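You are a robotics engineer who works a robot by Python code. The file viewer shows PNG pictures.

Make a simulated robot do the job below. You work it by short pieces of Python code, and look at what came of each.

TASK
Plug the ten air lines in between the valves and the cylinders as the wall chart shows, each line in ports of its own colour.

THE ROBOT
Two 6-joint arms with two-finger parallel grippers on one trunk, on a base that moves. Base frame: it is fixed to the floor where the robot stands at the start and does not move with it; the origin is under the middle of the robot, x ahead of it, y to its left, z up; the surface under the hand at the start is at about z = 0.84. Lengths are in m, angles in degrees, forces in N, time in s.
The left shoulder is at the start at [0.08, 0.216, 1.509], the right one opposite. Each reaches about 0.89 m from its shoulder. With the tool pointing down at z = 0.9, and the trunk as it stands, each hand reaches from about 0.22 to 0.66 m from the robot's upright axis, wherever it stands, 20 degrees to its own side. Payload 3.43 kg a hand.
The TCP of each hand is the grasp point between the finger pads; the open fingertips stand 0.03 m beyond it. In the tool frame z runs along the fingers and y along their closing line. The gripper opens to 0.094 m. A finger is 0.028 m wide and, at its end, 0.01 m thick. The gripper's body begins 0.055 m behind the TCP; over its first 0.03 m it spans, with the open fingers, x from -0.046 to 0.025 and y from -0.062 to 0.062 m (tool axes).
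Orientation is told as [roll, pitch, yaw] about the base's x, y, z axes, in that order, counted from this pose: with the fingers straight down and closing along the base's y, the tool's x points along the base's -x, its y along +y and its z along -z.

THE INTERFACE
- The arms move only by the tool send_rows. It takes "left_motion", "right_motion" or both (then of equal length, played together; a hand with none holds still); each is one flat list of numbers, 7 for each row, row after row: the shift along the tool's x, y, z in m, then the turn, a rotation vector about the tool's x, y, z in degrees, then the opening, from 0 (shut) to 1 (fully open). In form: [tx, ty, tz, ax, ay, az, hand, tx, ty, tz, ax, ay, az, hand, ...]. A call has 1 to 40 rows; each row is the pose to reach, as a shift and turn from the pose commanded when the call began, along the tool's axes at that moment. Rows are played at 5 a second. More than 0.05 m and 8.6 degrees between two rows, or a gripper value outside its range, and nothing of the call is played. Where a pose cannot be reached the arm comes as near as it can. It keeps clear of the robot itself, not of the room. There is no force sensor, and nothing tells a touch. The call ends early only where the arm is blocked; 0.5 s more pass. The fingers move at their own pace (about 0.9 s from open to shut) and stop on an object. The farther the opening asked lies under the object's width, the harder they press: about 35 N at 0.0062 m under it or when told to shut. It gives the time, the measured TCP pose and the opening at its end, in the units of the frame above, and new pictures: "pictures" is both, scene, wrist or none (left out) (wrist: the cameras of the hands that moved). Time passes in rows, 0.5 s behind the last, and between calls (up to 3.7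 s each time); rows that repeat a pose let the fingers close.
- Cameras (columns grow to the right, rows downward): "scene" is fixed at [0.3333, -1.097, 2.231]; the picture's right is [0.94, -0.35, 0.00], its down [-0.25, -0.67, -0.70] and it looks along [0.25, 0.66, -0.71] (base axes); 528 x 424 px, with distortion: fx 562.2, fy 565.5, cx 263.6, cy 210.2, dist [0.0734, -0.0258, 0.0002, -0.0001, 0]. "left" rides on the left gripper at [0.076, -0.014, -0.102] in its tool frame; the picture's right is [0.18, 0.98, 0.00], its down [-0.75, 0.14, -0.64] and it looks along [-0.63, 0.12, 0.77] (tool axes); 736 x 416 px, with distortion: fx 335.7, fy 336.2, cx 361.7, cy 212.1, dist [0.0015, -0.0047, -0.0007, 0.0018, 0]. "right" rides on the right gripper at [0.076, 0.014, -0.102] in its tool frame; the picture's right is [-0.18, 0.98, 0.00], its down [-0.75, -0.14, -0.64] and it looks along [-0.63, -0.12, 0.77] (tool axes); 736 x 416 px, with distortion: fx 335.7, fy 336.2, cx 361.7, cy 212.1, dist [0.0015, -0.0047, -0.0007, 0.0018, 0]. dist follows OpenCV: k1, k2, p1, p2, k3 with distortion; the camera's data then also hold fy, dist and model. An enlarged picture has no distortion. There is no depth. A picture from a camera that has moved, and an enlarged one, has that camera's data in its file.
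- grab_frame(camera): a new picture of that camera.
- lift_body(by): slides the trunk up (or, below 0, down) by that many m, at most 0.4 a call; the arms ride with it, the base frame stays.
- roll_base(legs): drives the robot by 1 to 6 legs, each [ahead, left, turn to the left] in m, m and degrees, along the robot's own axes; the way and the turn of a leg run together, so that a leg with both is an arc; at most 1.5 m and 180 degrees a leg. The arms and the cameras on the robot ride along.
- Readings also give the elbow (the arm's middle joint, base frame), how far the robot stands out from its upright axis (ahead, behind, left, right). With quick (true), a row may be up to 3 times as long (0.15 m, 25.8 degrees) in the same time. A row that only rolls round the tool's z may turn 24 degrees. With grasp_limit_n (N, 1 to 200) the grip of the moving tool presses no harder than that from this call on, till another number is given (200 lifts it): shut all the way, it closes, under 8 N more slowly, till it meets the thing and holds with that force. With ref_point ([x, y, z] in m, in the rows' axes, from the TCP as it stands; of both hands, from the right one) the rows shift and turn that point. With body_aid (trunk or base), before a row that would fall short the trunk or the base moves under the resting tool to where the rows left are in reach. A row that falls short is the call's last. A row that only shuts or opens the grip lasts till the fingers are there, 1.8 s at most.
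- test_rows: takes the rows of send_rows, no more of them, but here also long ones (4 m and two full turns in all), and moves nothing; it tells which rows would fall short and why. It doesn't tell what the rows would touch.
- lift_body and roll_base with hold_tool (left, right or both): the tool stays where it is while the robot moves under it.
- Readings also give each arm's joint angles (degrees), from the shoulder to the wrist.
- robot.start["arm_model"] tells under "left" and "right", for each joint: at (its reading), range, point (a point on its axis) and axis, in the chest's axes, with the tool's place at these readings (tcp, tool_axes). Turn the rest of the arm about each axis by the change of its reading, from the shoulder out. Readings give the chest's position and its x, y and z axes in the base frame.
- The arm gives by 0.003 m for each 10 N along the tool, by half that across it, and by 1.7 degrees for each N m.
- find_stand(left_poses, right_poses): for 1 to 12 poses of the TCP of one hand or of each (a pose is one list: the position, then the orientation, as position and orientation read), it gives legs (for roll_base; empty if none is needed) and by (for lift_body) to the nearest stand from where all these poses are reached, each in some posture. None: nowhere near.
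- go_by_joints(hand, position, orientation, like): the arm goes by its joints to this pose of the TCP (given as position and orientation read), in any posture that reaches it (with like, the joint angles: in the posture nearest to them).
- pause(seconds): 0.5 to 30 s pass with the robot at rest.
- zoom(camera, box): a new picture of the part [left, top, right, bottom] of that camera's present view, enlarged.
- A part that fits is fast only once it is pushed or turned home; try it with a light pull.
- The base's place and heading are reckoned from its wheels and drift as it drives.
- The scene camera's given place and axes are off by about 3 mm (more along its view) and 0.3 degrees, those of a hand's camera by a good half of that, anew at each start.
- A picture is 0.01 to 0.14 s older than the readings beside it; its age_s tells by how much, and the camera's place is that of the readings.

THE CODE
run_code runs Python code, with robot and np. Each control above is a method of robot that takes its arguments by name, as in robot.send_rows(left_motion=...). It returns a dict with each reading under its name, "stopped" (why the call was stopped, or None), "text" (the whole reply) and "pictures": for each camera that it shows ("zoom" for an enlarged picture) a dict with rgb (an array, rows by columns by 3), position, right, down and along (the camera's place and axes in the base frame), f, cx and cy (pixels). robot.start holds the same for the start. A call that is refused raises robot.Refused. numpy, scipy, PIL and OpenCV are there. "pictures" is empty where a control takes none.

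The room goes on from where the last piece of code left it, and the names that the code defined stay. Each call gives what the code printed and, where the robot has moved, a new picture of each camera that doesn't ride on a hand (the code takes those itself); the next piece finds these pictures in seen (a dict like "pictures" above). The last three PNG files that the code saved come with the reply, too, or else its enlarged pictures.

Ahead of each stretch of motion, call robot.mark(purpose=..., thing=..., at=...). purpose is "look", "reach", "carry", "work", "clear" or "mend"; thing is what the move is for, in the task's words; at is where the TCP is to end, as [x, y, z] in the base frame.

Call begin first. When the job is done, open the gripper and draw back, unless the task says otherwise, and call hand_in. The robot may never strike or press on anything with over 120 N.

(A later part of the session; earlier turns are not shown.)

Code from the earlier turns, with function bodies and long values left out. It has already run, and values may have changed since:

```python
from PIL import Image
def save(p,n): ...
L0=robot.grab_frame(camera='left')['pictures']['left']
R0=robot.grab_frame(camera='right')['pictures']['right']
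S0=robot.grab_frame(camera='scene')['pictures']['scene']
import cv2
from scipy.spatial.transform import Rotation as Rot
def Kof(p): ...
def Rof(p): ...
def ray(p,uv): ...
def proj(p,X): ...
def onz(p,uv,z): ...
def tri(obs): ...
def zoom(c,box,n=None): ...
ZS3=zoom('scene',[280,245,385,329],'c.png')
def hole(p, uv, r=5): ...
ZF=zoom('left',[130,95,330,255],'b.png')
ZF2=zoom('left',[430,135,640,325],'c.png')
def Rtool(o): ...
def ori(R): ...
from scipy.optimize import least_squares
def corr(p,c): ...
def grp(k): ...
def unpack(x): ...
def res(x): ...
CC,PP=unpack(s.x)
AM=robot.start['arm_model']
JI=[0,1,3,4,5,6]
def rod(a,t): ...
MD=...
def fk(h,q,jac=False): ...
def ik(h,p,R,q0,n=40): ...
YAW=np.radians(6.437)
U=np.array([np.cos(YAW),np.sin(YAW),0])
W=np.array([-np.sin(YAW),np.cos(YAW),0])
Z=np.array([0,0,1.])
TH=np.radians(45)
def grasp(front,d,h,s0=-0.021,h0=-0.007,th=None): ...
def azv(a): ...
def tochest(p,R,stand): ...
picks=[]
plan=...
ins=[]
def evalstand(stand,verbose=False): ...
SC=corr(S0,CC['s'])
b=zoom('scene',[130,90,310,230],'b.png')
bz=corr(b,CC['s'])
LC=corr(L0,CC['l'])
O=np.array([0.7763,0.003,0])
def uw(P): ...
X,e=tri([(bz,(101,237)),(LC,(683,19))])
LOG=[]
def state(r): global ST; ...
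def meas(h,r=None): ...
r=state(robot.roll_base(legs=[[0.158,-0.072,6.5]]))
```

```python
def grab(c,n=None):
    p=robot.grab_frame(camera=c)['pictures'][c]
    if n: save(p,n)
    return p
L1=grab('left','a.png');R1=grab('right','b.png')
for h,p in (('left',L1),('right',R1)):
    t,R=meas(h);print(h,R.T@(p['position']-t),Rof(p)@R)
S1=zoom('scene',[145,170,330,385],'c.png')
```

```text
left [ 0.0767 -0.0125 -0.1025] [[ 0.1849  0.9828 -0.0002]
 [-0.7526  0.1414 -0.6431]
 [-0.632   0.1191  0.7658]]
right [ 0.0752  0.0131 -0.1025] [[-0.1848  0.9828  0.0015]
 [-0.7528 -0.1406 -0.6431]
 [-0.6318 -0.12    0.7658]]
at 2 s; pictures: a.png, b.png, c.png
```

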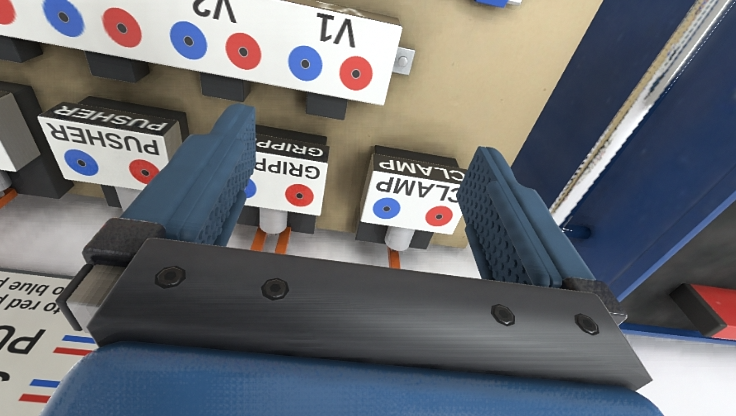

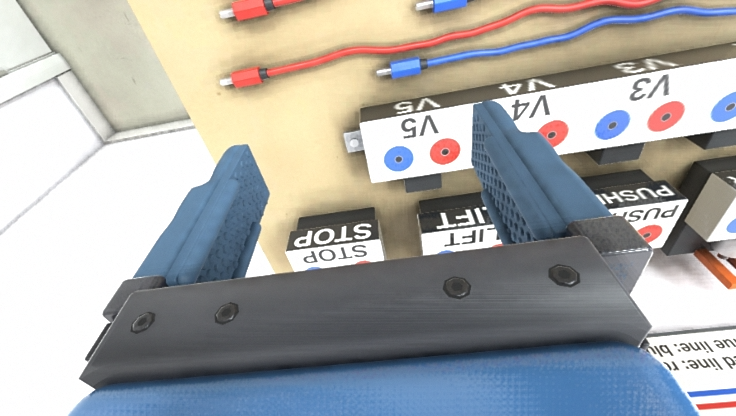

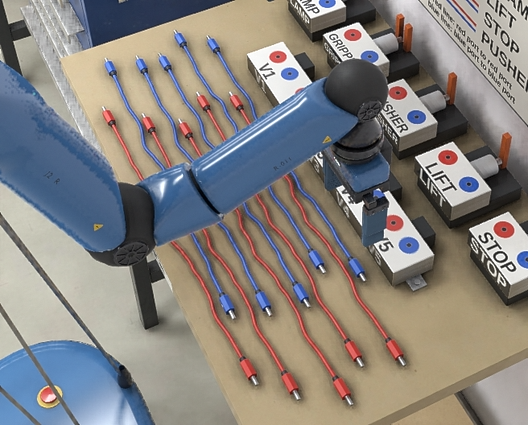

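```python
from scipy import ndimage as ni
PT={}
for i in range(5):
    PT['V%dr'%(i+1)]=np.array([0,0.2-0.1*i+0.023,0.8775]);PT['V%db'%(i+1)]=np.array([0,0.2-0.1*i-0.023,0.8775])
for i,n in enumerate(['CLAMP','GRIPPER','PUSHER','LIFT','STOP']):
    PT[n+'r']=np.array([0.125,0.31-0.155*i+0.03,0.9075]);PT[n+'b']=np.array([0.125,0.31-0.155*i-0.03,0.9075])
print({k:(uw(PP[k])-PT[k]).round(4).tolist() for k in PT})
def port(k): return O+PT[k][0]*U+PT[k][1]*W+PT[k][2]*Z
def samp(im,xy): return ni.map_coordinates(im,[xy[...,1],xy[...,0]],order=1,mode='nearest')
def zoomat(cam,p,X,half=61):
    uv=proj(p,X)[0];Wd,H=(528,424) if cam=='scene' else (736,416)
    hw=half;hh=half*H/Wd
    l=np.clip(uv[0]-hw,0,Wd-2*hw);t=np.clip(uv[1]-hh,0,H-2*hh)
    return zoom(cam,[l,t,l+2*hw,t+2*hh])
def disc_edges(z,C,col,rd=0.015):
    im=np.asarray(z['rgb']).astype(float)
    f=(im[...,0]-im[...,1]) if col=='r' else (im[...,2]-im[...,0])
    f=ni.gaussian_filter(f,0.7);H,Wd=f.shape
    c=proj(z,C)[0]
    m=f>55;lab,n=ni.label(m);best=None
    rp=np.linalg.norm(proj(z,C+rd*np.array([[np.cos(a),np.sin(a),0] for a in np.arange(0,6.28,.2)]))-c,axis=1)
    area=np.pi*rp.max()*rp.min()
    for i,sl in enumerate(ni.find_objects(lab)):
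        yy,xx=np.nonzero(lab[sl]==i+1)
        if 0.25*area<len(xx)<1.6*area:
            cc=np.array([xx.mean()+sl[1].start,yy.mean()+sl[0].start]);dd=np.linalg.norm(cc-c)
            if dd<1.2*rp.max() and (best is None or dd<best[0]): best=(dd,i+1)
    if best is None: return None
    cont=max(cv2.findContours((lab==best[1]).astype(np.uint8),cv2.RETR_EXTERNAL,cv2.CHAIN_APPROX_NONE)[0],key=len)[:,0].astype(float)
    sm=ni.gaussian_filter1d(cont,3,axis=0,mode='wrap');tg=np.roll(sm,-2,0)-np.roll(sm,2,0);tg/=np.linalg.norm(tg,axis=1)[:,None]+1e-9
    nr=np.c_[tg[:,1],-tg[:,0]]
    if np.mean(np.sum(nr*(sm-sm.mean(0)),1))<0: nr=-nr
    ts=np.arange(-5,5.01,0.25);pts=[];g=im.min(2)
    for s_,n_ in list(zip(sm,nr))[::max(1,len(sm)//150)]:
        xy=s_+ts[:,None]*n_
        if xy.min()<1 or xy[:,0].max()>Wd-2 or xy[:,1].max()>H-2: continue
        pr=samp(f,xy);a,b=pr[:5].mean(),pr[-5:].mean()
        if a<60 or abs(b)>30 or samp(g,xy[-3:]).mean()<110: continue
        fr=np.clip((pr-b)/(a-b),-0.1,1.1);t=ts[0]-0.125+fr.sum()*0.25;pts.append(s_+t*n_)
    if len(pts)<25: return None
    pts=np.array(pts);return np.c_[(pts[:,0]-z['cx'])/z['f'],(pts[:,1]-z['cy'])/z['f'],np.ones(len(pts))]
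def see_ports(cam,p,keys=None):
    out={};Wd,H=(528,424) if cam=='scene' else (736,416)
    for k in (keys or PT):
        X=port(k);dep=(X-p['position'])@p['along']
        if dep<0.05: continue
        uv=proj(p,X)[0]
        if not(5<uv[0]<Wd-5 and 5<uv[1]<H-5): continue
        z=zoomat(cam,p,X,44 if cam=='scene' else 61)
        z=dict(z);z.update({a:p[a] for a in('position','right','down','along')})
        e=disc_edges(z,X,k[-1])
        if e is not None: out[k]=e
    return out
def disc_res(pos,Rc,C,e,rd):
    v=e@Rc;P=pos+v*((C[2]-pos[2])/v[:,2])[:,None];dd=(P-C)[:,:2];r=np.linalg.norm(dd,axis=1);n=dd/r[:,None]
    dist=np.linalg.norm(C-pos);vh=(C-pos)/dist;n3=np.c_[n,np.zeros(len(n))];t3=np.cross(n3,Z)
    sc=abs(vh[2])/np.sqrt(1-(t3@vh)**2)
    return (r-rd)*sc/dist*2000
E_L1=see_ports('left',L1);E_R1=see_ports('right',R1)
print({k:len(v) for k,v in E_L1.items()},{k:len(v) for k,v in E_R1.items()})
def pnp(p,E,rd=None,prior=(0.004,0.008),verbose=True):
    def rs(x):
        q=corr(p,x[:6]);Rc=Rof(q)
        return np.r_[np.concatenate([disc_res(q['position'],Rc,port(k),e,x[6] if rd is None else rd) for k,e in E.items()]),x[:3]/prior[0],x[3:6]/prior[1],x[6]-0.015]
    s=least_squares(rs,np.r_[np.zeros(6),0.015],x_scale=1e-3,loss='soft_l1',f_scale=3)
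    s=least_squares(rs,s.x,x_scale=1e-3,loss='cauchy',f_scale=0.7)
    q=corr(p,s.x[:6])
    if verbose:
        print('dpos',q['position']-p['position'],'drot(base)',np.degrees(Rot.from_matrix(Rof(q).T@Rof(p)).as_rotvec()),'rd',round(s.x[6],5))
        print({k:round(float(np.median(np.abs(disc_res(q['position'],Rof(q),port(k),e,s.x[6] if rd is None else rd)))),2) for k,e in E.items()})
    return q
q=pnp(L1,E_L1);q=pnp(R1,E_R1)
E_S=see_ports('scene',SC);q=pnp(SC,E_S)
zoom('scene',[140,100,420,325],'a.png');
```

```text
{'V1r': [-0.0, 0.0003, -0.0], 'V1b': [-0.0, 0.0004, -0.0], 'V2r': [-0.0001, 0.0004, -0.0], 'V2b': [0.0001, 0.0, -0.0], 'V3r': [0.0, 0.0001, -0.0], 'V3b': [-0.0, 0.0, -0.0], 'V4r': [-0.0, -0.0001, -0.0], 'V4b': [-0.0, -0.0002, -0.0], 'V5r': [-0.0, -0.0003, -0.0], 'V5b': [-0.0, -0.0003, -0.0], 'CLAMPr': [0.0, 0.0005, 0.0001], 'CLAMPb': [0.0, 0.0003, 0.0001], 'GRIPPERr': [0.0, 0.0002, 0.0001], 'GRIPPERb': [-0.0001, -0.0001, 0.0001], 'PUSHERr': [0.0, 0.0, 0.0001], 'PUSHERb': [0.0, -0.0003, 0.0001], 'LIFTr': [0.0, -0.0004, 0.0001], 'LIFTb': [0.0001, -0.0004, 0.0001], 'STOPr': [-0.0001, -0.0005, 0.0001], 'STOPb': [-0.0, -0.0007, 0.0001]}
{'V1r': 192, 'V1b': 199, 'V2r': 155, 'V2b': 159, 'V3r': 164, 'V3b': 137, 'CLAMPr': 206, 'CLAMPb': 210, 'GRIPPERr': 219, 'GRIPPERb': 145, 'PUSHERr': 172, 'PUSHERb': 167} {'V3r': 190, 'V3b': 184, 'V4r': 195, 'V5r': 165, 'V5b': 160, 'PUSHERr': 168}
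dpos [ 0.0014 -0.0013  0.0003] drot(base) [-0.1506  0.1853  0.0983] rd 0.01508
{'V1r': 0.24, 'V1b': 0.26, 'V2r': 0.23, 'V2b': 0.25, 'V3r': 0.27, 'V3b': 0.15, 'CLAMPr': 0.13, 'CLAMPb': 0.16, 'GRIPPERr': 0.21, 'GRIPPERb': 0.13, 'PUSHERr': 0.1, 'PUSHERb': 0.12}
dpos [ 0.0007  0.0011 -0.0003] drot(base) [ 0.1547 -0.1206  0.0567] rd 0.01497
{'V3r': 0.12, 'V3b': 0.18, 'V4r': 0.28, 'V5r': 0.18, 'V5b': 0.19, 'PUSHERr': 0.08}
dpos [-0.0035  0.003  -0.0005] drot(base) [-0.0709 -0.1399 -0.0362] rd 0.01499
{'V1r': 0.04, 'V1b': 0.05, 'V5r': 0.09, 'V5b': 0.03, 'CLAMPr': 0.1, 'CLAMPb': 0.07, 'GRIPPERr': 0.05, 'GRIPPERb': 0.03, 'PUSHERr': 0.03, 'PUSHERb': 0.11, 'LIFTr': 0.03, 'LIFTb': 0.07, 'STOPr': 0.05, 'STOPb': 0.03}
at 2 s; pictures: a.png
```

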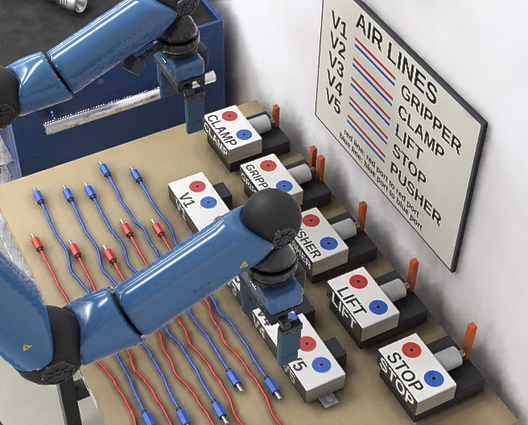

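```python
SC=q
from scipy.interpolate import PchipInterpolator
def mount(h):
    s=1 if h=='left' else -1;y=np.radians(10.6)*s;c,sn=np.cos(np.radians(40)),np.sin(np.radians(40))
    r=np.array([np.sin(y),np.cos(y),0]);f=np.array([-np.cos(y),np.sin(y),0])
    return np.array([0.076,-0.0142*s,-0.1023]),np.array([r,c*f-sn*Z,sn*f+c*Z])
def tcp_from_cam(h,p):
    m,Rm=mount(h);R=Rof(p).T@Rm;return np.array(p['position'])-R@m,R
CMD={'left':tcp_from_cam('left',L1),'right':tcp_from_cam('right',R1)}
for h in CMD: print(h,CMD[h][0],ori(CMD[h][1]))
OPEN={'left':1.,'right':1.}
def op(w): return float(np.clip(w/0.094,0,1))
def path(h,wps,N=400):
    # smooth path through waypoints (p,R); returns dense samples and their cost length
    P=[CMD[h]]+list(wps);R0=P[0][1]
    X=[np.r_[p,Rot.from_matrix(R0.T@R).as_rotvec()] for p,R in P];X=np.array(X)
    d=np.maximum(np.linalg.norm(np.diff(X[:,:3],axis=0),axis=1)/0.04,np.linalg.norm(np.diff(X[:,3:],axis=0),axis=1)/np.radians(7))+1e-6
    return X,d
def make_rows(W_,opens=None,speed=1.0,nmin=2,orange=(0,1),hold=0):
    Xs={h:path(h,w) for h,w in W_.items()}
    d=np.max([v[1] for v in Xs.values()],axis=0);tt=np.r_[0,np.cumsum(d)];tt/=tt[-1]
    n=max(nmin,int(np.ceil(d.sum()*1.25/speed)))
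    while True:
        s=np.arange(1,n+1)/n;s=0.5*s+0.5*(3*s**2-2*s**3);out={};ok=True
        for h,(X,_) in Xs.items():
            Y=PchipInterpolator(tt,X)(s) if len(X)>2 else X[0]+np.outer(s,X[1]-X[0])
            p0,R0=CMD[h];sh=(Y[:,:3]-p0)@R0;rv=Y[:,3:]
            Rs=Rot.from_rotvec(np.vstack([np.zeros(3),rv]))
            if np.linalg.norm(np.diff(np.vstack([np.zeros(3),sh]),axis=0),axis=1).max()>0.048 or np.degrees((Rs[:-1].inv()*Rs[1:]).magnitude().max())>8.3: ok=False
            o1=(opens or {}).get(h,OPEN[h]);f=np.clip((np.arange(1,n+1)/n-orange[0])/(orange[1]-orange[0]),0,1)
            rows=np.c_[sh,np.degrees(rv),OPEN[h]+(o1-OPEN[h])*f]
            out[h]=np.vstack([rows]+[rows[-1:]]*hold)
        if ok: return out
        n+=1
def go(left=None,right=None,opens=None,speed=1.0,nmin=2,orange=(0,1),test=False,hold=0,quiet=False,**kw):
    W_={h:(w if isinstance(w,list) else [w]) for h,w in (('left',left),('right',right)) if w is not None}
    rows=make_rows(W_,opens,speed,nmin,orange,hold)
    args={h+'_motion':[float(x) for x in v.ravel()] for h,v in rows.items()}
    t=robot.test_rows(**args)
    if test or 'short' in t['text']:
        print('rows',len(list(rows.values())[0]),t['text']);
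        if test: return None
        raise RuntimeError('not reachable')
    r=state(robot.send_rows(**args,**kw))
    for h in W_:
        CMD[h]=(np.array(W_[h][-1][0]),np.array(W_[h][-1][1]));OPEN[h]=float(rows[h][-1,6])
        p,R=meas(h)
        if not quiet: print(h,'n',len(rows[h]),'err',((p-CMD[h][0])*1000).round(1),np.degrees(Rot.from_matrix(R@CMD[h][1].T).as_rotvec()).round(1),'open',r[h+'_opening'],'J',r[h+'_joint angles'])
    if r['stopped']: print('STOPPED',r['stopped'],r['text'])
    return r
def up(pose,dz): return pose[0]+np.array([0,0,dz]),pose[1]
gl=grasp(PP['L0']-0.013*W,W,Z);gr=grasp(PP['R0']+0.013*W,-W,Z)
go(left=up(gl,0.05+0.135),right=up(gr,0.05+0.135),opens=dict(left=op(0.03),right=op(0.03)),test=True)
```

```text
left [0.7276 0.2246 1.0899] [ 0.1165 -0.0231  6.5539]
right [ 0.6979 -0.25    1.0678] [-0.1904 -0.2039  6.5495]
rows 18 right hand would fall short: row 2, 3, 4, 5, 6, 7, 8, 9, 10, 11, 12, 13, 14, 15, 16 (row 2: joint 5 at its end (1 is at the shoulder); short by 0.003 m and 4.0 degrees; another posture of the arm reaches the last pose; with body_aid the robot looks for a place from which the rows are in reach)
at 2 s; pictures: scene
```

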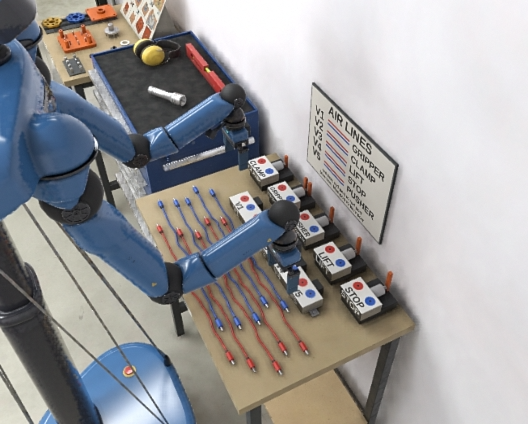

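```python
STAND=[0.1595,-0.063,6.55,1.509]
def fromchest(p,R,stand):
    x,y,hd,z=stand;Rc=rod(Z,np.radians(hd));return Rc@p+np.array([x,y,z]),Rc@R
def jvia(h,A,B,n=3,q0=None):
    q0=ST[h+'_joint angles'] if q0 is None else q0
    qa,ea,ma,_=ik(h,*tochest(*A,STAND),q0);qb,eb,mb,_=ik(h,*tochest(*B,STAND),qa)
    print(h,qa.round(),qb.round(),round(ea,4),round(eb,4),round(mb))
    return [fromchest(*fk(h,qa+(qb-qa)*i/(n+1)),STAND) for i in range(1,n+1)]+[B]
wl=jvia('left',CMD['left'],up(gl,0.18));wr=jvia('right',CMD['right'],up(gr,0.18))
for w in wl+wr: print(w[0],ori(w[1]))
robot.mark(purpose='reach',thing='first blue air line',at=[float(x) for x in gl[0]])
r=go(left=wl,right=wr,opens=dict(left=op(0.03),right=op(0.03)))
L2=grab('left','a.png');R2=grab('right','b.png')
for h,p in (('left',L2),('right',R2)):
    t,R=tcp_from_cam(h,p);print(h,(t-CMD[h][0])*1000,np.degrees(Rot.from_matrix(R@CMD[h][1].T).as_rotvec()))
print(r['text'])
```

```text
left [   1.   29.    0.   83.   -0. -112.   -1.] [  -7.   18.    0.   82.  -46. -102.  -93.] 0.0 0.0 13
right [   4.   15.    0.  100.   -0. -115.   -4.] [ -20.   23.    0.   76.  -45. -110.  -81.] 0.0 0.0 5
[0.7124 0.2452 1.0684] [ 10.0272   4.3733 -14.1718]
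[0.696  0.2661 1.0551] [ 15.89    15.5071 -34.4365]
[0.6798 0.2859 1.05  ] [ 14.2049  30.5957 -55.7054]
[0.6648 0.3027 1.0527] [  0.     45.    -83.563]
[ 0.7045 -0.2396  1.0528] [-8.8207  6.3775 27.1065]
[ 0.7101 -0.2273  1.0452] [-13.3583  17.6304  47.5217]
[ 0.7154 -0.2119  1.0453] [-11.6112  31.5304  69.2551]
[ 0.7205 -0.1914  1.0527] [ 0.    45.    96.437]
left n 18 err [ 1.2 -3.5 -1.4] [-0.   0.1  0. ] open 0.0299 J [-7.0, 18.4, 0.0, 81.9, -45.9, -102.2, -92.5]
right n 18 err [ 1.3  0.5 -0.3] [ 0.3  0.3 -0.1] open 0.0302 J [-19.9, 22.8, 0.0, 75.5, -44.6, -110.1, -81.6]
left [ 1.3979 -0.9077 -0.6764] [0.1627 0.055  0.015 ]
right [ 1.742  -0.7549  0.2874] [ 0.1267  0.1904 -0.0558]
clock: 6.4
left_position: [0.666, 0.2992, 1.0513]
left_orientation: [-0.1, 45.0, -83.6]
left_opening: 0.0299
left_joint angles: [-7.0, 18.4, 0.0, 81.9, -45.9, -102.2, -92.5]
left_elbow: [0.3629, 0.1571, 1.1764]
right_position: [0.7218, -0.1909, 1.0524]
right_orientation: [0.4, 44.7, 96.6]
right_opening: 0.0302
right_joint angles: [-19.9, 22.8, 0.0, 75.5, -44.6, -110.1, -81.6]
right_elbow: [0.4205, -0.1887, 1.1888]
left joints allow a turn about the tool's z of: [80.0, -260.0]
right joints allow a turn about the tool's z of: [250.0, -90.0]
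trunk travel left (down, up): [-0.84, 0.0]
robot x, y, heading: [0.1628, -0.0641, 6.7]
stands out: [0.593, 0.395, 0.359, 0.361]
chest position: [0.1592, -0.0633, 1.5088]
chest axes: [[0.9935, 0.1141, -0.0001], [-0.1141, 0.9935, -0.0001], [0.0001, 0.0001, 1.0]]
at 6 s; pictures: scene, a.png, b.png
```

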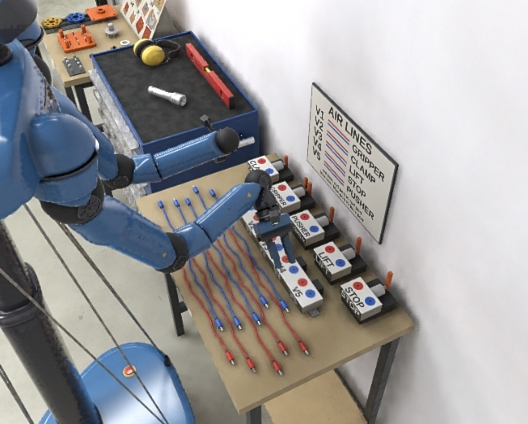

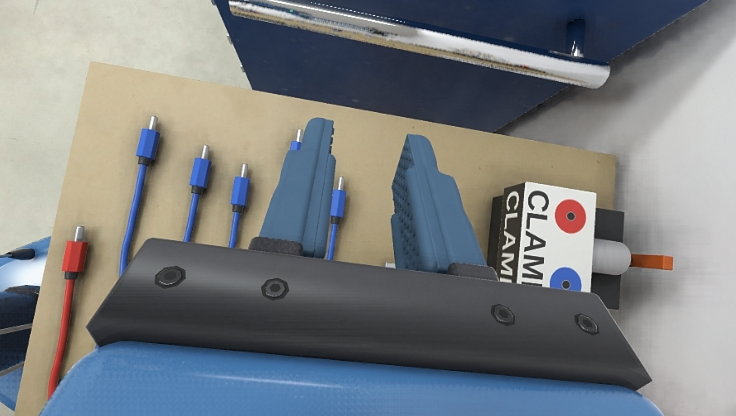

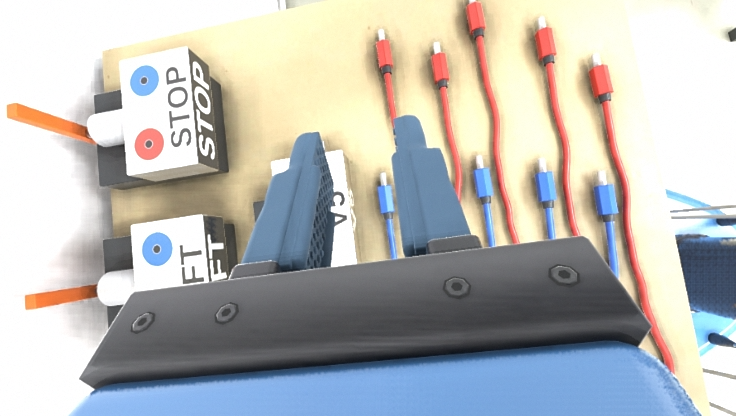

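```python
zoom('scene',[225,160,325,275],'a.png')
E=see_ports('left',L2);print(E.keys());L2c=pnp(L2,E,0.015,prior=(0.001,0.002))
E=see_ports('right',R2);print(E.keys());R2c=pnp(R2,E,0.015,prior=(0.001,0.002))
ZF3=zoom('left',[280,105,480,275],'b.png');ZF4=zoom('right',[270,105,470,275],'c.png')
```

```text
dict_keys(['CLAMPr', 'CLAMPb'])
dpos [0.0001 0.0001 0.0015] drot(base) [-0.0277  0.4211  0.0022] rd 0.015
{'CLAMPr': 0.14, 'CLAMPb': 0.1}
dict_keys(['LIFTb', 'STOPr', 'STOPb'])
dpos [-0.0018  0.0018 -0.0015] drot(base) [ 0.233  -0.0908  0.0706] rd 0.015
{'LIFTb': 0.09, 'STOPr': 0.14, 'STOPb': 0.12}
at 6 s; pictures: a.png, b.png, c.png
```

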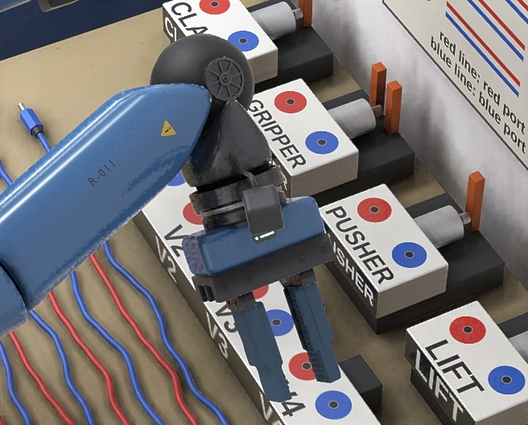

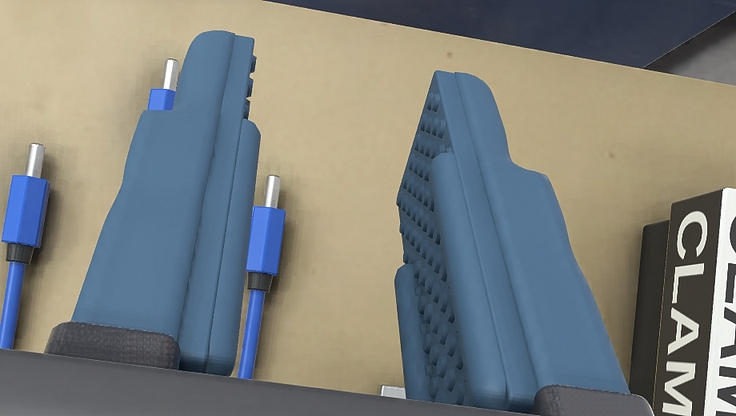

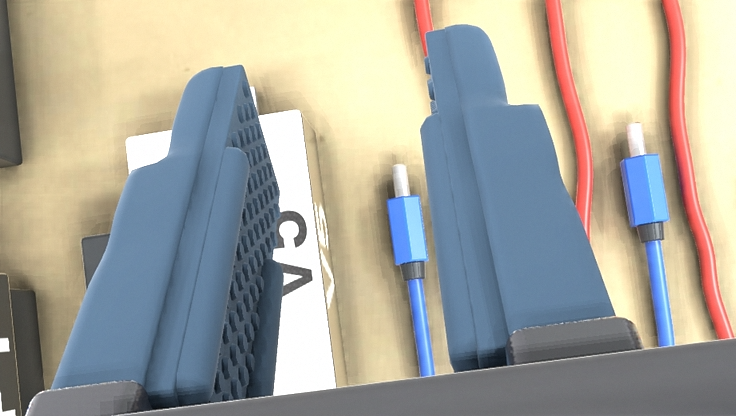

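```python
def toolray(h,p,uv):
    m,Rm=mount(h);v=np.array([(uv[0]-p['cx'])/p['f'],(uv[1]-p['cy'])/p['f'],1.]);v=Rm.T@v;return m,v/np.linalg.norm(v)
def tri_r(rs):
    A=np.zeros((3,3));b=np.zeros(3)
    for o,v in rs: M=np.eye(3)-np.outer(v,v);A+=M;b+=M@o
    X=np.linalg.solve(A,b);return X,[np.linalg.norm(np.cross(X-o,v)) for o,v in rs]
o1,v1=toolray('left',ZF2,(246,26));o2,v2=toolray('left',ZF3,(436,71));print(tri_r([(o1-[0,.0469,0],v1),(o2-[0,.015,0],v2)]))
o1,v1=toolray('left',ZF2,(196,132));o2,v2=toolray('left',ZF3,(398,203));print(tri_r([(o1-[0,.0469,0],v1),(o2-[0,.015,0],v2)]))
o1,v1=toolray('left',ZF,(433,32));o2,v2=toolray('left',ZF3,(253,38));print(tri_r([(o1+[0,.0469,0],v1),(o2+[0,.015,0],v2)]))
r=state(robot.lift_body(by=-0.135));print(r['text'])
for h in CMD: CMD[h]=up(CMD[h],-0.135)
STAND[3]-=0.135
L3=grab('left','a.png');R3=grab('right','b.png')
for h,p in (('left',L3),('right',R3)):
    t,R=tcp_from_cam(h,p);print(h,(t-CMD[h][0])*1000,np.degrees(Rot.from_matrix(R@CMD[h][1].T).as_rotvec()))
```

```text
(array([0.015 , 0.0018, 0.0267]), [np.float64(9.674761760237687e-05), np.float64(9.67476176023545e-05)])
(array([-0.013 ,  0.0022,  0.0275]), [np.float64(0.0005969966053689866), np.float64(0.0005969966053689801)])
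(array([0.0142, 0.0002, 0.0289]), [np.float64(5.5954648424811044e-05), np.float64(5.595464842481148e-05)])
clock: 8.6
left_position: [0.6666, 0.3012, 0.9165]
left_orientation: [0.0, 45.0, -83.5]
left_opening: 0.0299
left_joint angles: [-7.0, 18.4, 0.0, 81.8, -45.9, -102.1, -92.4]
left_elbow: [0.3639, 0.1634, 1.0438]
right_position: [0.7215, -0.1919, 0.918]
right_orientation: [0.3, 44.8, 96.5]
right_opening: 0.0302
right_joint angles: [-19.9, 22.9, 0.0, 75.3, -44.7, -110.0, -81.5]
right_elbow: [0.4217, -0.1905, 1.0564]
trunk travel left (down, up): [-0.705, 0.135]
robot x, y, heading: [0.1628, -0.0641, 6.7]
stands out: [0.594, 0.395, 0.359, 0.361]
chest position: [0.1584, -0.0628, 1.3724]
chest axes: [[0.9935, 0.1141, -0.0001], [-0.1141, 0.9935, 0.0], [0.0001, 0.0, 1.0]]
left [ 2.5455 -2.2817 -0.416 ] [0.0353 0.0286 0.0446]
right [ 1.2347 -0.9769  0.2405] [ 0.0745  0.0542 -0.08  ]
at 9 s; pictures: scene, a.png, b.png
```

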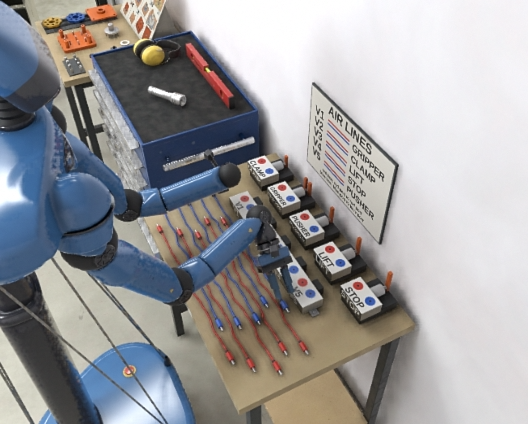

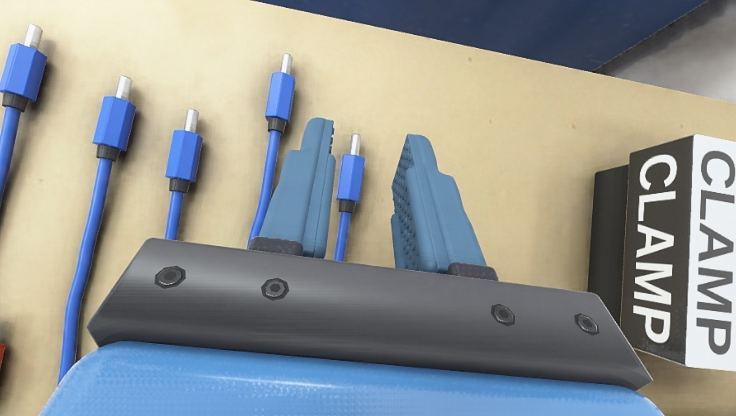

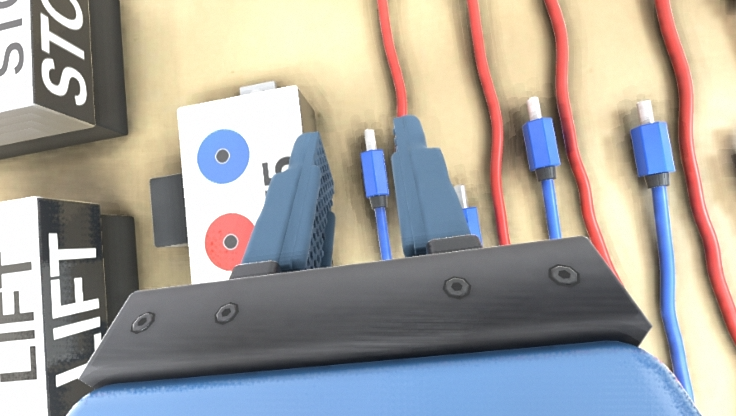

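```python
ZL=zoomat('left',L3,PP['L0']-0.024*W,80);ZR=zoomat('right',R3,PP['R0']+0.024*W,80)
save(ZL,'a.png');save(ZR,'b.png')
ZL4=zoom('left',[40,65,240,178],'c.png')
E=see_ports('right',R3);print(E.keys());R3c=pnp(R3,E,0.015,prior=(0.001,0.002))
```

```text
dict_keys(['V5r', 'V5b'])
dpos [ 0.0012  0.003  -0.0003] drot(base) [-0.0788  0.427  -0.0355] rd 0.015
{'V5r': 0.98, 'V5b': 0.27}
at 9 s; pictures: a.png, b.png, c.png
```

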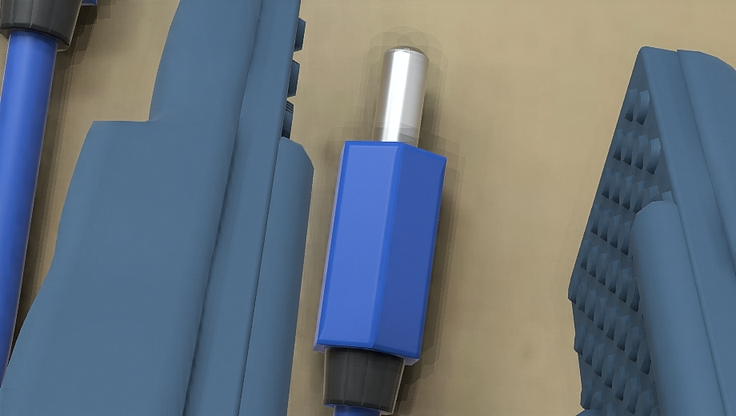

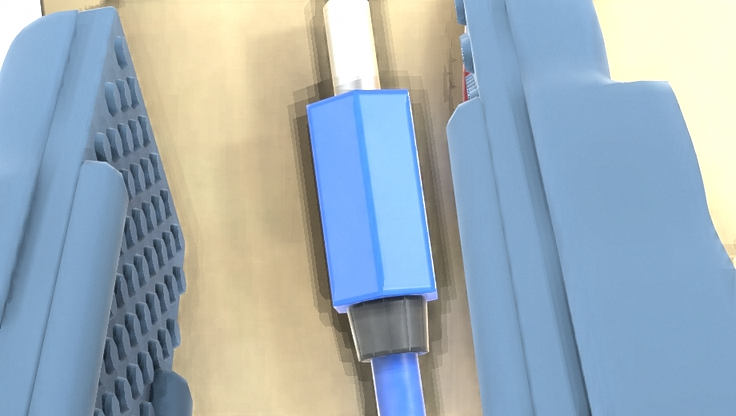

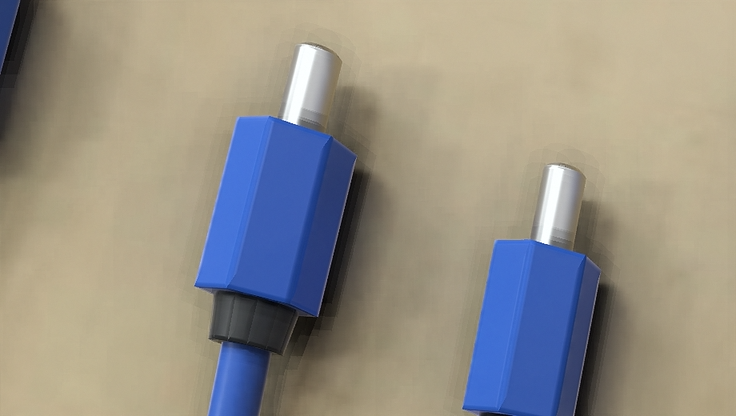

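```python
from scipy.spatial import ConvexHull
DIM=dict(R=0.0081,Lb=0.028,rs=0.003,Ls=0.014)
def pj(z,X):
    Xc=(np.atleast_2d(X)-z['position'])@z['_R'].T;return np.c_[z['cx']+z['f']*Xc[:,0]/Xc[:,2],z['cy']+z['f']*Xc[:,1]/Xc[:,2]]
def prep(z,p=None):
    z=dict(z)
    if p is not None: z.update({a:np.array(p[a]) for a in('position','right','down','along')})
    z['_R']=Rof(z);z['position']=np.array(z['position']);return z
def hexv(D):
    a=np.arange(6)*np.pi/3;ring=np.c_[np.zeros(6),D['R']*np.cos(a),D['R']*np.sin(a)]
    return np.vstack([ring,ring-[D['Lb'],0,0]])   # plug frame: (d,h,d x h)
def model_edges(z,F,Rp,D,stem=True):
    # returns list of (kind, fn(D,camlocal)->two local points)
    V=hexv(D);uv=pj(z,F+V@Rp.T);hv=ConvexHull(uv).vertices;E=[]
    for i,j in zip(hv,np.roll(hv,-1)):
        n=int(np.linalg.norm(uv[i]-uv[j])/4)
        if n>=3: E.append(('hex',i,j,np.linspace(0.1,0.9,n)))
    if stem:
        E+=[('side',1,0,np.linspace(0.2,0.85,22)),('side',-1,0,np.linspace(0.2,0.85,22)),('end',0,0,np.linspace(-0.55,0.55,9))]
    return E
def edge_pts(z,F,Rp,D,E):
    V=hexv(D);c=Rp.T@(z['position']-F);ph=np.arctan2(c[2],c[1]);A=[];B=[];K=[]
    for k,i,j,t in E:
        if k=='hex': a=V[i]+np.outer(t,V[j]-V[i]);b=a+(V[j]-V[i])*0.01
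        elif k=='side':
            an=ph+i*np.arccos(D['rs']/np.hypot(c[1],c[2]));a=np.c_[t*D['Ls'],np.full(len(t),D['rs']*np.cos(an)),np.full(len(t),D['rs']*np.sin(an))];b=a+[1e-4,0,0]
        else:
            an=ph+t+(np.pi if c[0]>D['Ls'] else 0);re=D['rs']*0.8
            a=np.c_[np.full(len(t),D['Ls']),re*np.cos(an),re*np.sin(an)];b=np.c_[np.full(len(t),D['Ls']),re*np.cos(an+.01),re*np.sin(an+.01)]
        A.append(a);B.append(b);K+=[k]*len(t)
    A=np.vstack(A);B=np.vstack(B);a=pj(z,F+A@Rp.T);b=pj(z,F+B@Rp.T);tg=b-a;tg/=np.linalg.norm(tg,axis=1)[:,None]
    n=np.c_[tg[:,1],-tg[:,0]];K=np.array(K)
    cen=np.where((K=='hex')[:,None],pj(z,F-Rp[:,0]*D['Lb']/2),pj(z,F+Rp[:,0]*D['Ls']/2))
    n*=np.sign(np.sum(n*(a-cen),1))[:,None]
    return a,n,K
def feats(z,col):
    if '_f' not in z:
        im=ni.gaussian_filter(np.asarray(z['rgb']).astype(float),(0.8,0.8,0));z['_im']=im
        z['_f']=(im[...,0]-im[...,1]) if col=='r' else (im[...,2]-0.5*im[...,0]-0.5*im[...,1])
    return z['_f'],z['_im']
def find_edges(z,a,n,K,col,rng):
    f,im=feats(z,col);ts=np.arange(-rng-1,rng+1.01,0.5);xy=a[:,None]+ts[None,:,None]*n[:,None];H,Wd=f.shape
    ok=(xy.min((1,2))>0)&(xy[...,0].max(1)<Wd-1)&(xy[...,1].max(1)<H-1)
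    pf=samp(f,xy);g=(pf[:,:-4]-pf[:,4:])
    pc=np.stack([samp(im[...,c],xy) for c in range(3)],-1);g2=np.linalg.norm(pc[:,:-4]-pc[:,4:],axis=2)
    g=np.where((K=='hex')[:,None],g,g2);t=ts[2:-2]
    sc=g*np.exp(-0.5*(t/(rng*0.9))**2);i=sc.argmax(1);r=np.arange(len(a))
    for _ in range(3):
        ii=np.clip(i,1,len(t)-2);i=ii+np.stack([g[r,ii-1],g[r,ii],g[r,ii+1]],1).argmax(1)-1
    ok&=(i>0)&(i<len(t)-1);i=np.clip(i,1,len(t)-2)
    y0,y1,y2=g[r,i-1],g[r,i],g[r,i+1];off=t[i]+0.5*np.clip(0.5*(y0-y2)/(y0-2*y1+y2-1e-9),-1,1)
    ok&=y1>np.where(K=='hex',15,18)
    return a+off[:,None]*n,ok
def coarse(z,F,Rp,D,col,rng=60):
    f,im=feats(z,col);uv=pj(z,F+hexv(D)@Rp.T);hv=uv[ConvexHull(uv).vertices]
    m=np.zeros(f.shape,np.uint8);cv2.fillPoly(m,[np.round(hv).astype(np.int32)],1)
    ring=cv2.dilate(m,np.ones((15,15),np.uint8))-m;T=m/m.sum()-ring/ring.sum()
    from scipy.signal import fftconvolve
    g=np.clip((f-55)/40,0,1);c=fftconvolve(g,T[::-1,::-1],mode='full');H,Wd=f.shape
    w=c[H-1-rng:H+rng,Wd-1-rng:Wd+rng];iy,ix=np.unravel_index(w.argmax(),w.shape)
    dep=(F-z['position'])@z['_R'][2]
    return F+(z['_R'][0]*(ix-rng)+z['_R'][1]*(iy-rng))*dep/z['f']
def fit_plug(zs,F,Rp,col,free_dim=False,extra=None,crs=60,rngs=(10,6,4,2.5,2),D=None,stem=True,sig=(0.004,0.15),verbose=True):
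    D=dict(DIM if D is None else D);F=np.array(F,float);F0=F.copy();R0=Rp.copy()
    if crs: F=coarse(zs[0],F,Rp,D,col,crs)
    for rng in rngs:
        Es=[model_edges(z,F,Rp,D,stem) for z in zs];T=[]
        for z,E in zip(zs,Es):
            a,n,K=edge_pts(z,F,Rp,D,E);q,ok=find_edges(z,a,n,K,col,rng);T.append((q,ok))
        def up_(x):
            D2=dict(D)
            if free_dim:
                for i,k in enumerate(free_dim): D2[k]=D[k]+x[6+i]
            return F+x[:3],rod(x[3:6]/(np.linalg.norm(x[3:6])+1e-12),np.linalg.norm(x[3:6]))@Rp,D2
        def rs(x):
            F2,R2,D2=up_(x);r=[]
            for z,E,(q,ok) in zip(zs,Es,T):
                a,n,K=edge_pts(z,F2,R2,D2,E);e=np.sum((q-a)*n,1)[ok];c=max(0.6,rng/4);r.append(np.sign(e)*c*np.sqrt(np.log1p((e/c)**2)))
            r+=[(F2-F0)/sig[0],Rot.from_matrix(R2@R0.T).as_rotvec()/sig[1]]
            if extra: r.append(extra(F2,R2))
            return np.concatenate(r)
        s=least_squares(rs,np.zeros(6+len(free_dim or[])),x_scale=np.r_[[1e-4]*3,[1e-2]*3,[1e-4]*len(free_dim or [])],max_nfev=25)
        F,Rp,D=up_(s.x)
    for z,(q,ok) in zip(zs,T): z['_q']=q[ok]
    if verbose: print('fit n',[int(t[1].sum()) for t in T],'of',[len(t[1]) for t in T],'rms',round(float(np.sqrt(np.mean(s.fun**2))),2),({k:round(float(v),5) for k,v in D.items()} if free_dim else ''))
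    return F,Rp,D
def overlay(z,F,Rp,D=None,pts=()):
    D=D or DIM;im=np.ascontiguousarray(np.asarray(z['rgb']).astype(np.uint8)).copy()
    a,n,K=edge_pts(z,F,Rp,D,model_edges(z,F,Rp,D))
    for p in a: cv2.circle(im,tuple(int(v) for v in np.round(p*8)),6,(0,255,0),-1,cv2.LINE_AA,3)
    for X in pts: cv2.drawMarker(im,tuple(int(v) for v in np.round(pj(z,X)[0])),(255,0,255),cv2.MARKER_CROSS,12,1)
    return im
def PF(d,h): d=d/np.linalg.norm(d);h=h-d*(h@d);h/=np.linalg.norm(h);return np.c_[d,h,np.cross(d,h)]
ZL=prep(ZL);ZR=prep(zoomat('right',R3,PP['R0']+0.02*W,80));ZL4=prep(ZL4)
def tabx(zz): return lambda F,R:np.r_[(F[2]-zz)/2e-5]
fl=fit_plug([ZL],PP['L0']-0.013*W,PF(W,Z),'b',['R','Lb','rs','Ls'],tabx(0.848));print(fl[0],fl[1])
fr=fit_plug([ZR],PP['R0']+0.013*W,PF(-W,Z),'b',['R','Lb','rs','Ls'],tabx(0.848));print(fr[0],fr[1])
f6=fit_plug([ZL4],PP['L6']-0.013*W,PF(W,Z),'b',['R','Lb','rs','Ls'],tabx(0.848));print(f6[0],f6[1])
Image.fromarray(overlay(ZL,*fl)).save('a.png');Image.fromarray(overlay(ZR,*fr)).save('b.png');Image.fromarray(overlay(ZL4,*f6)).save('c.png')
```

```text
fit n [114] of [216] rms 0.24 {'R': 0.00745, 'Lb': 0.02936, 'rs': 0.00292, 'Ls': -0.01093}
[0.6634 0.3351 0.848 ] [[-0.1151  0.0048  0.9933]
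 [ 0.993  -0.0277  0.1152]
 [ 0.0281  0.9996 -0.0015]]
fit n [46] of [179] rms 0.18 {'R': 1.10531, 'Lb': 8.01525, 'rs': 0.00304, 'Ls': 0.0194}
[ 0.7237 -0.2235  0.848 ] [[ 0.1115  0.0003 -0.9938]
 [-0.9938 -0.003  -0.1115]
 [-0.003   1.      0.    ]]
fit n [99] of [208] rms 0.19 {'R': 0.00744, 'Lb': 0.029, 'rs': 0.00225, 'Ls': -0.01013}
[0.5308 0.3299 0.848 ] [[-0.1003 -0.0161  0.9948]
 [ 0.9945  0.0299  0.1007]
 [-0.0313  0.9994  0.013 ]]
Traceback (most recent call last):
  File "code21", line 100, in <module>
    Image.fromarray(overlay(ZL,*fl)).save('a.png');Image.fromarray(overlay(ZR,*fr)).save('b.png');Image.fromarray(overlay(ZL4,*f6)).save('c.png')
                                                                   ~~~~~~~^^^^^^^^
  File "code21", line 91, in overlay
    for p in a: cv2.circle(im,tuple(int(v) for v in np.round(p*8)),6,(0,255,0),-1,cv2.LINE_AA,3)
                ~~~~~~~~~~^^^^^^^^^^^^^^^^^^^^^^^^^^^^^^^^^^^^^^^^^^^^^^^^^^^^^^^^^^^^^^^^^^^^^^
cv2.error: OpenCV(4.12.0) :-1: error: (-5:Bad argument) in function 'circle'
> Overload resolution failed:
>  - Can't parse 'center'. Sequence item with index 1 has a wrong type
>  - Can't parse 'center'. Sequence item with index 1 has a wrong type
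at 9 s; pictures: a.png
```

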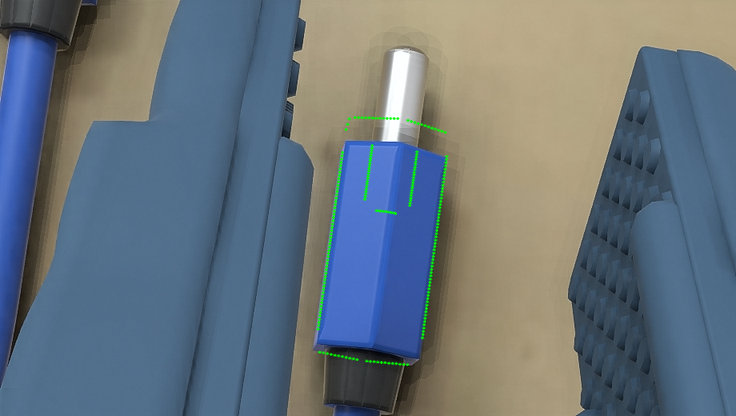

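```python
DIM=dict(R=0.0075,Lb=0.0255,rs=0.003,Ls=0.013)
for z,F,d,n in ((ZL,PP['L0']-0.013*W,W,'a'),(ZR,PP['R0']+0.013*W,-W,'b'),(ZL4,PP['L6']-0.013*W,W,'c')):
    f=fit_plug([z],F,PF(d,Z),'b',None,tabx(0.848),rngs=(14,10,6))
    f=fit_plug([z],f[0],f[1],'b',['R','Lb','rs','Ls'],tabx(0.848),crs=0,rngs=(8,5,3,2));print(f[0],f[1][:,0],f[1][:,1])
    Image.fromarray(overlay(z,*f)).save(n+'.png')
```

```text
fit n [177] of [198] rms 0.63 
fit n [167] of [199] rms 0.3 {'R': 0.0075, 'Lb': 0.02499, 'rs': 0.00291, 'Ls': 0.01328}
[0.6637 0.3321 0.848 ] [-0.1149  0.9931  0.0246] [-0.0096 -0.0259  0.9996]
fit n [198] of [198] rms 0.67 
fit n [191] of [201] rms 0.26 {'R': 0.00758, 'Lb': 0.025, 'rs': 0.00303, 'Ls': 0.01386}
[ 0.7241 -0.2268  0.848 ] [ 0.1055 -0.9939  0.0306] [-0.0307  0.0275  0.9992]
fit n [178] of [196] rms 1.09 
fit n [157] of [192] rms 0.17 {'R': 0.00745, 'Lb': 0.02443, 'rs': 0.00228, 'Ls': 0.01369}
[0.531  0.3271 0.848 ] [-0.0832  0.9965 -0.0027] [0.0264 0.0049 0.9996]
at 9 s; pictures: a.png, b.png, c.png
```

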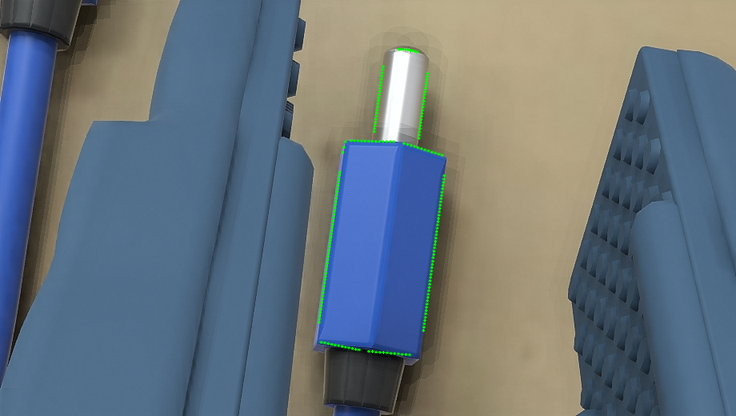

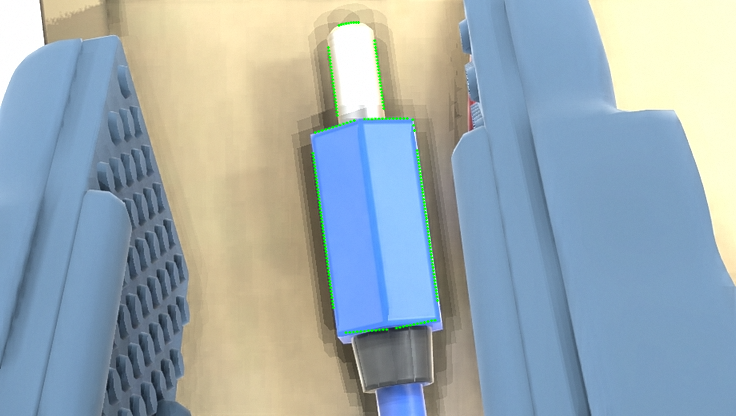

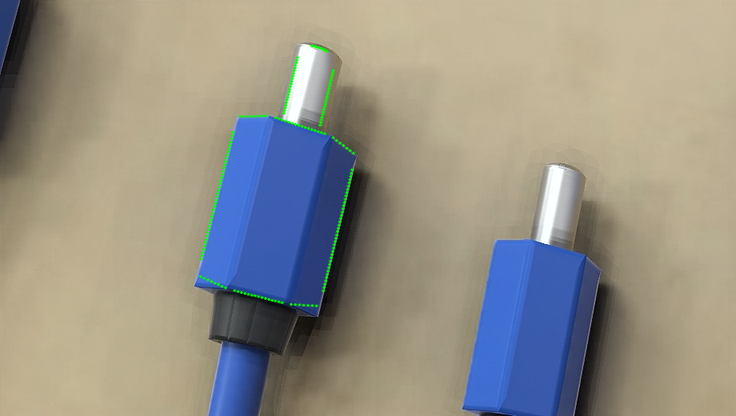

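```python
def model_edges(z,F,Rp,D,stem=True):
    V=hexv(D);uv=pj(z,F+V@Rp.T);c=Rp.T@(z['position']-F);E=[];vis=[]
    for i in range(6):
        a=(i+0.5)*np.pi/3;n=np.array([0,np.cos(a),np.sin(a)]);vis.append((c-V[i])@n>0)
    def add(i,j):
        n=int(np.linalg.norm(uv[i]-uv[j])/4)
        if n>=3: E.append(('hex',i,j,np.linspace(0.1,0.9,n)))
    for i in range(6):
        j=(i+1)%6
        if vis[i]: add(i,j);add(i+6,j+6)
        if vis[i]!=vis[j]: add(j,j+6)
    if stem:
        t0=0.2
        E+=[('side',1,0,np.linspace(t0,0.85,22)),('side',-1,0,np.linspace(t0,0.85,22)),('end',0,0,np.linspace(-0.55,0.55,9))]
    return E
DIM=dict(R=0.0075,Lb=0.0252,rs=0.003,Ls=0.0136)
for z,F,d,n in ((ZL,PP['L0']-0.013*W,W,'a'),(ZR,PP['R0']+0.013*W,-W,'b'),(ZL4,PP['L6']-0.013*W,W,'c')):
    f=fit_plug([z],F,PF(d,Z),'b',None,tabx(0.848),rngs=(14,10,6))
    f=fit_plug([z],f[0],f[1],'b',['R','Lb','rs','Ls'],tabx(0.848),crs=0,rngs=(8,5,3,2));print(f[0],f[1][:,0],f[1][:,1])
    Image.fromarray(overlay(z,*f)).save(n+'.png')
z3=prep(ZS3,SC)
for top,bot in (((112,316),(111,349)),((215,270),(213,305))):
    T=onz(z3,top,0.8775);o,v=ray(z3,bot);t=((T-o)[:2]@v[:2])/(v[:2]@v[:2]);print(uw(T),(o+t*v)[2])
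zs=prep(zoomat('scene',SC,PP['R0']+0.02*W,44),SC);zr=prep(ZR,R3c)
f=fit_plug([zr,zs],PP['R0']+0.013*W,PF(-W,Z),'b',None,None,rngs=(14,10,6,3))
f=fit_plug([zr,zs],f[0],f[1],'b',['R','Lb','rs','Ls'],None,crs=0,rngs=(4,3,2));print(f[0],f[1][:,0],f[1][:,1]);Image.fromarray(overlay(zs,*f)).save('c.png')
```

```text
fit n [171] of [199] rms 0.95 
fit n [183] of [206] rms 0.26 {'R': 0.00751, 'Lb': 0.02618, 'rs': 0.00292, 'Ls': 0.01341}
[0.6637 0.332  0.848 ] [-0.1134  0.9935  0.0091] [-0.0164 -0.011   0.9998]
fit n [174] of [199] rms 0.29 
fit n [154] of [179] rms 0.19 {'R': 0.00758, 'Lb': 0.02018, 'rs': 0.00303, 'Ls': 0.01393}
[ 0.7241 -0.2268  0.848 ] [ 0.1053 -0.9942  0.0211] [-0.0315  0.0179  0.9993]
fit n [181] of [197] rms 1.34 
fit n [178] of [200] rms 0.16 {'R': 0.00745, 'Lb': 0.02622, 'rs': 0.00227, 'Ls': 0.01368}
[0.531  0.3271 0.848 ] [-0.0827  0.9966 -0.0015] [0.0214 0.0032 0.9998]
[-0.0454 -0.2552  0.8775] 0.8445110164612417
[ 0.0236 -0.2546  0.8775] 0.8428692641661288
fit n [179, 75] of [203, 82] rms 0.52 
fit n [202, 49] of [206, 81] rms 0.23 {'R': 0.00752, 'Lb': 0.02624, 'rs': 0.00302, 'Ls': 0.01386}
[ 0.7236 -0.2237  0.849 ] [ 0.1062 -0.9942  0.0178] [-0.0218  0.0156  0.9996]
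at 9 s; pictures: a.png, b.png, c.png
```

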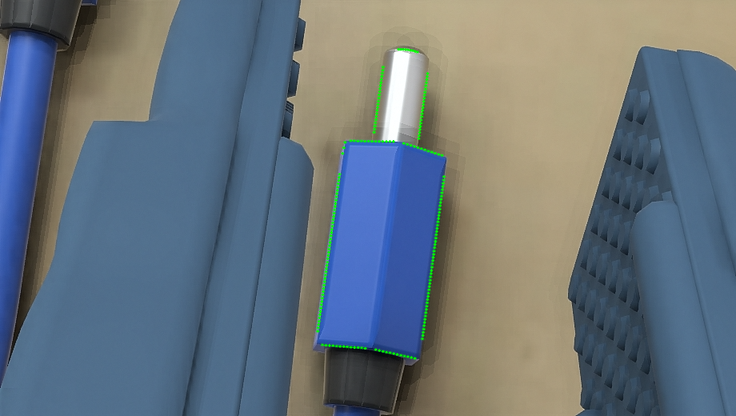

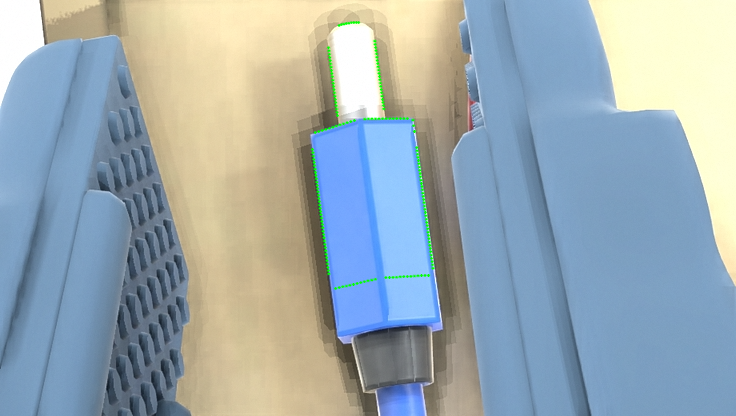

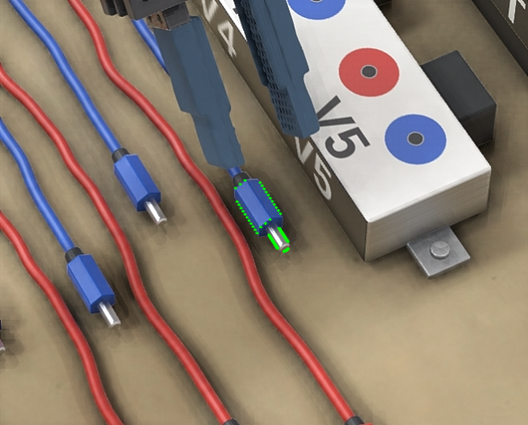

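```python
DIM=dict(R=0.0075,Lb=0.0261,rs=0.003,Ls=0.0138);ZP_=0.849
R0u=dict(R0)
for a,b,s in (((247,146),(241,66),-1),((474,103),(428,31),1)):
    o1,v1=toolray('right',R0,a);o2,v2=toolray('right',ZF4,b);print(tri_r([(o1-[0,s*.047,0],v1),(o2-[0,s*.0151,0],v2)]))
F,Rp,_=f
for uv in [(203,187),(217,205),(232,230),(245,258)]:
    print((onz(zs,uv,0.8455)-F)@Rp)
# hand-eye rotation/offset evidence from PnP
for h,p,q in (('left',L1,pnp(L1,E_L1,0.015,verbose=False)),('left',L2,L2c),('right',R1,pnp(R1,E_R1,0.015,verbose=False)),('right',R2,R2c),('right',R3,R3c)):
    t,R=tcp_from_cam(h,p);print(h,'tool',R.T@(q['position']-p['position'])*1000,np.degrees(R.T@Rot.from_matrix(Rof(q).T@Rof(p)).as_rotvec()))
```

```text
(array([ 0.0151, -0.0008,  0.0276]), [np.float64(0.00029580422761572416), np.float64(0.00029580422761571896)])
(array([0.016 , 0.0014, 0.0277]), [np.float64(0.00017554814286339918), np.float64(0.0001755481428634036)])
[-0.0382 -0.0025  0.0176]
[-0.0255 -0.0027  0.0164]
[-0.0091 -0.003   0.0167]
[ 0.0082 -0.0033  0.0187]
left tool [-1.508  -1.439  -0.4066] [ 0.128   0.2389 -0.0938]
left tool [ 1.164   0.1309 -0.9654] [0.2988 0.0198 0.2974]
right tool [-0.6507  1.2017  0.2203] [-0.1104 -0.1557 -0.0408]
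right tool [-2.5284  1.5637 -0.3457] [ 0.1326 -0.2213  0.0314]
right tool [-2.2253 -1.4901 -1.8347] [-0.3318  0.031  -0.2806]
at 9 s; pictures: none, as the robot has not moved
```

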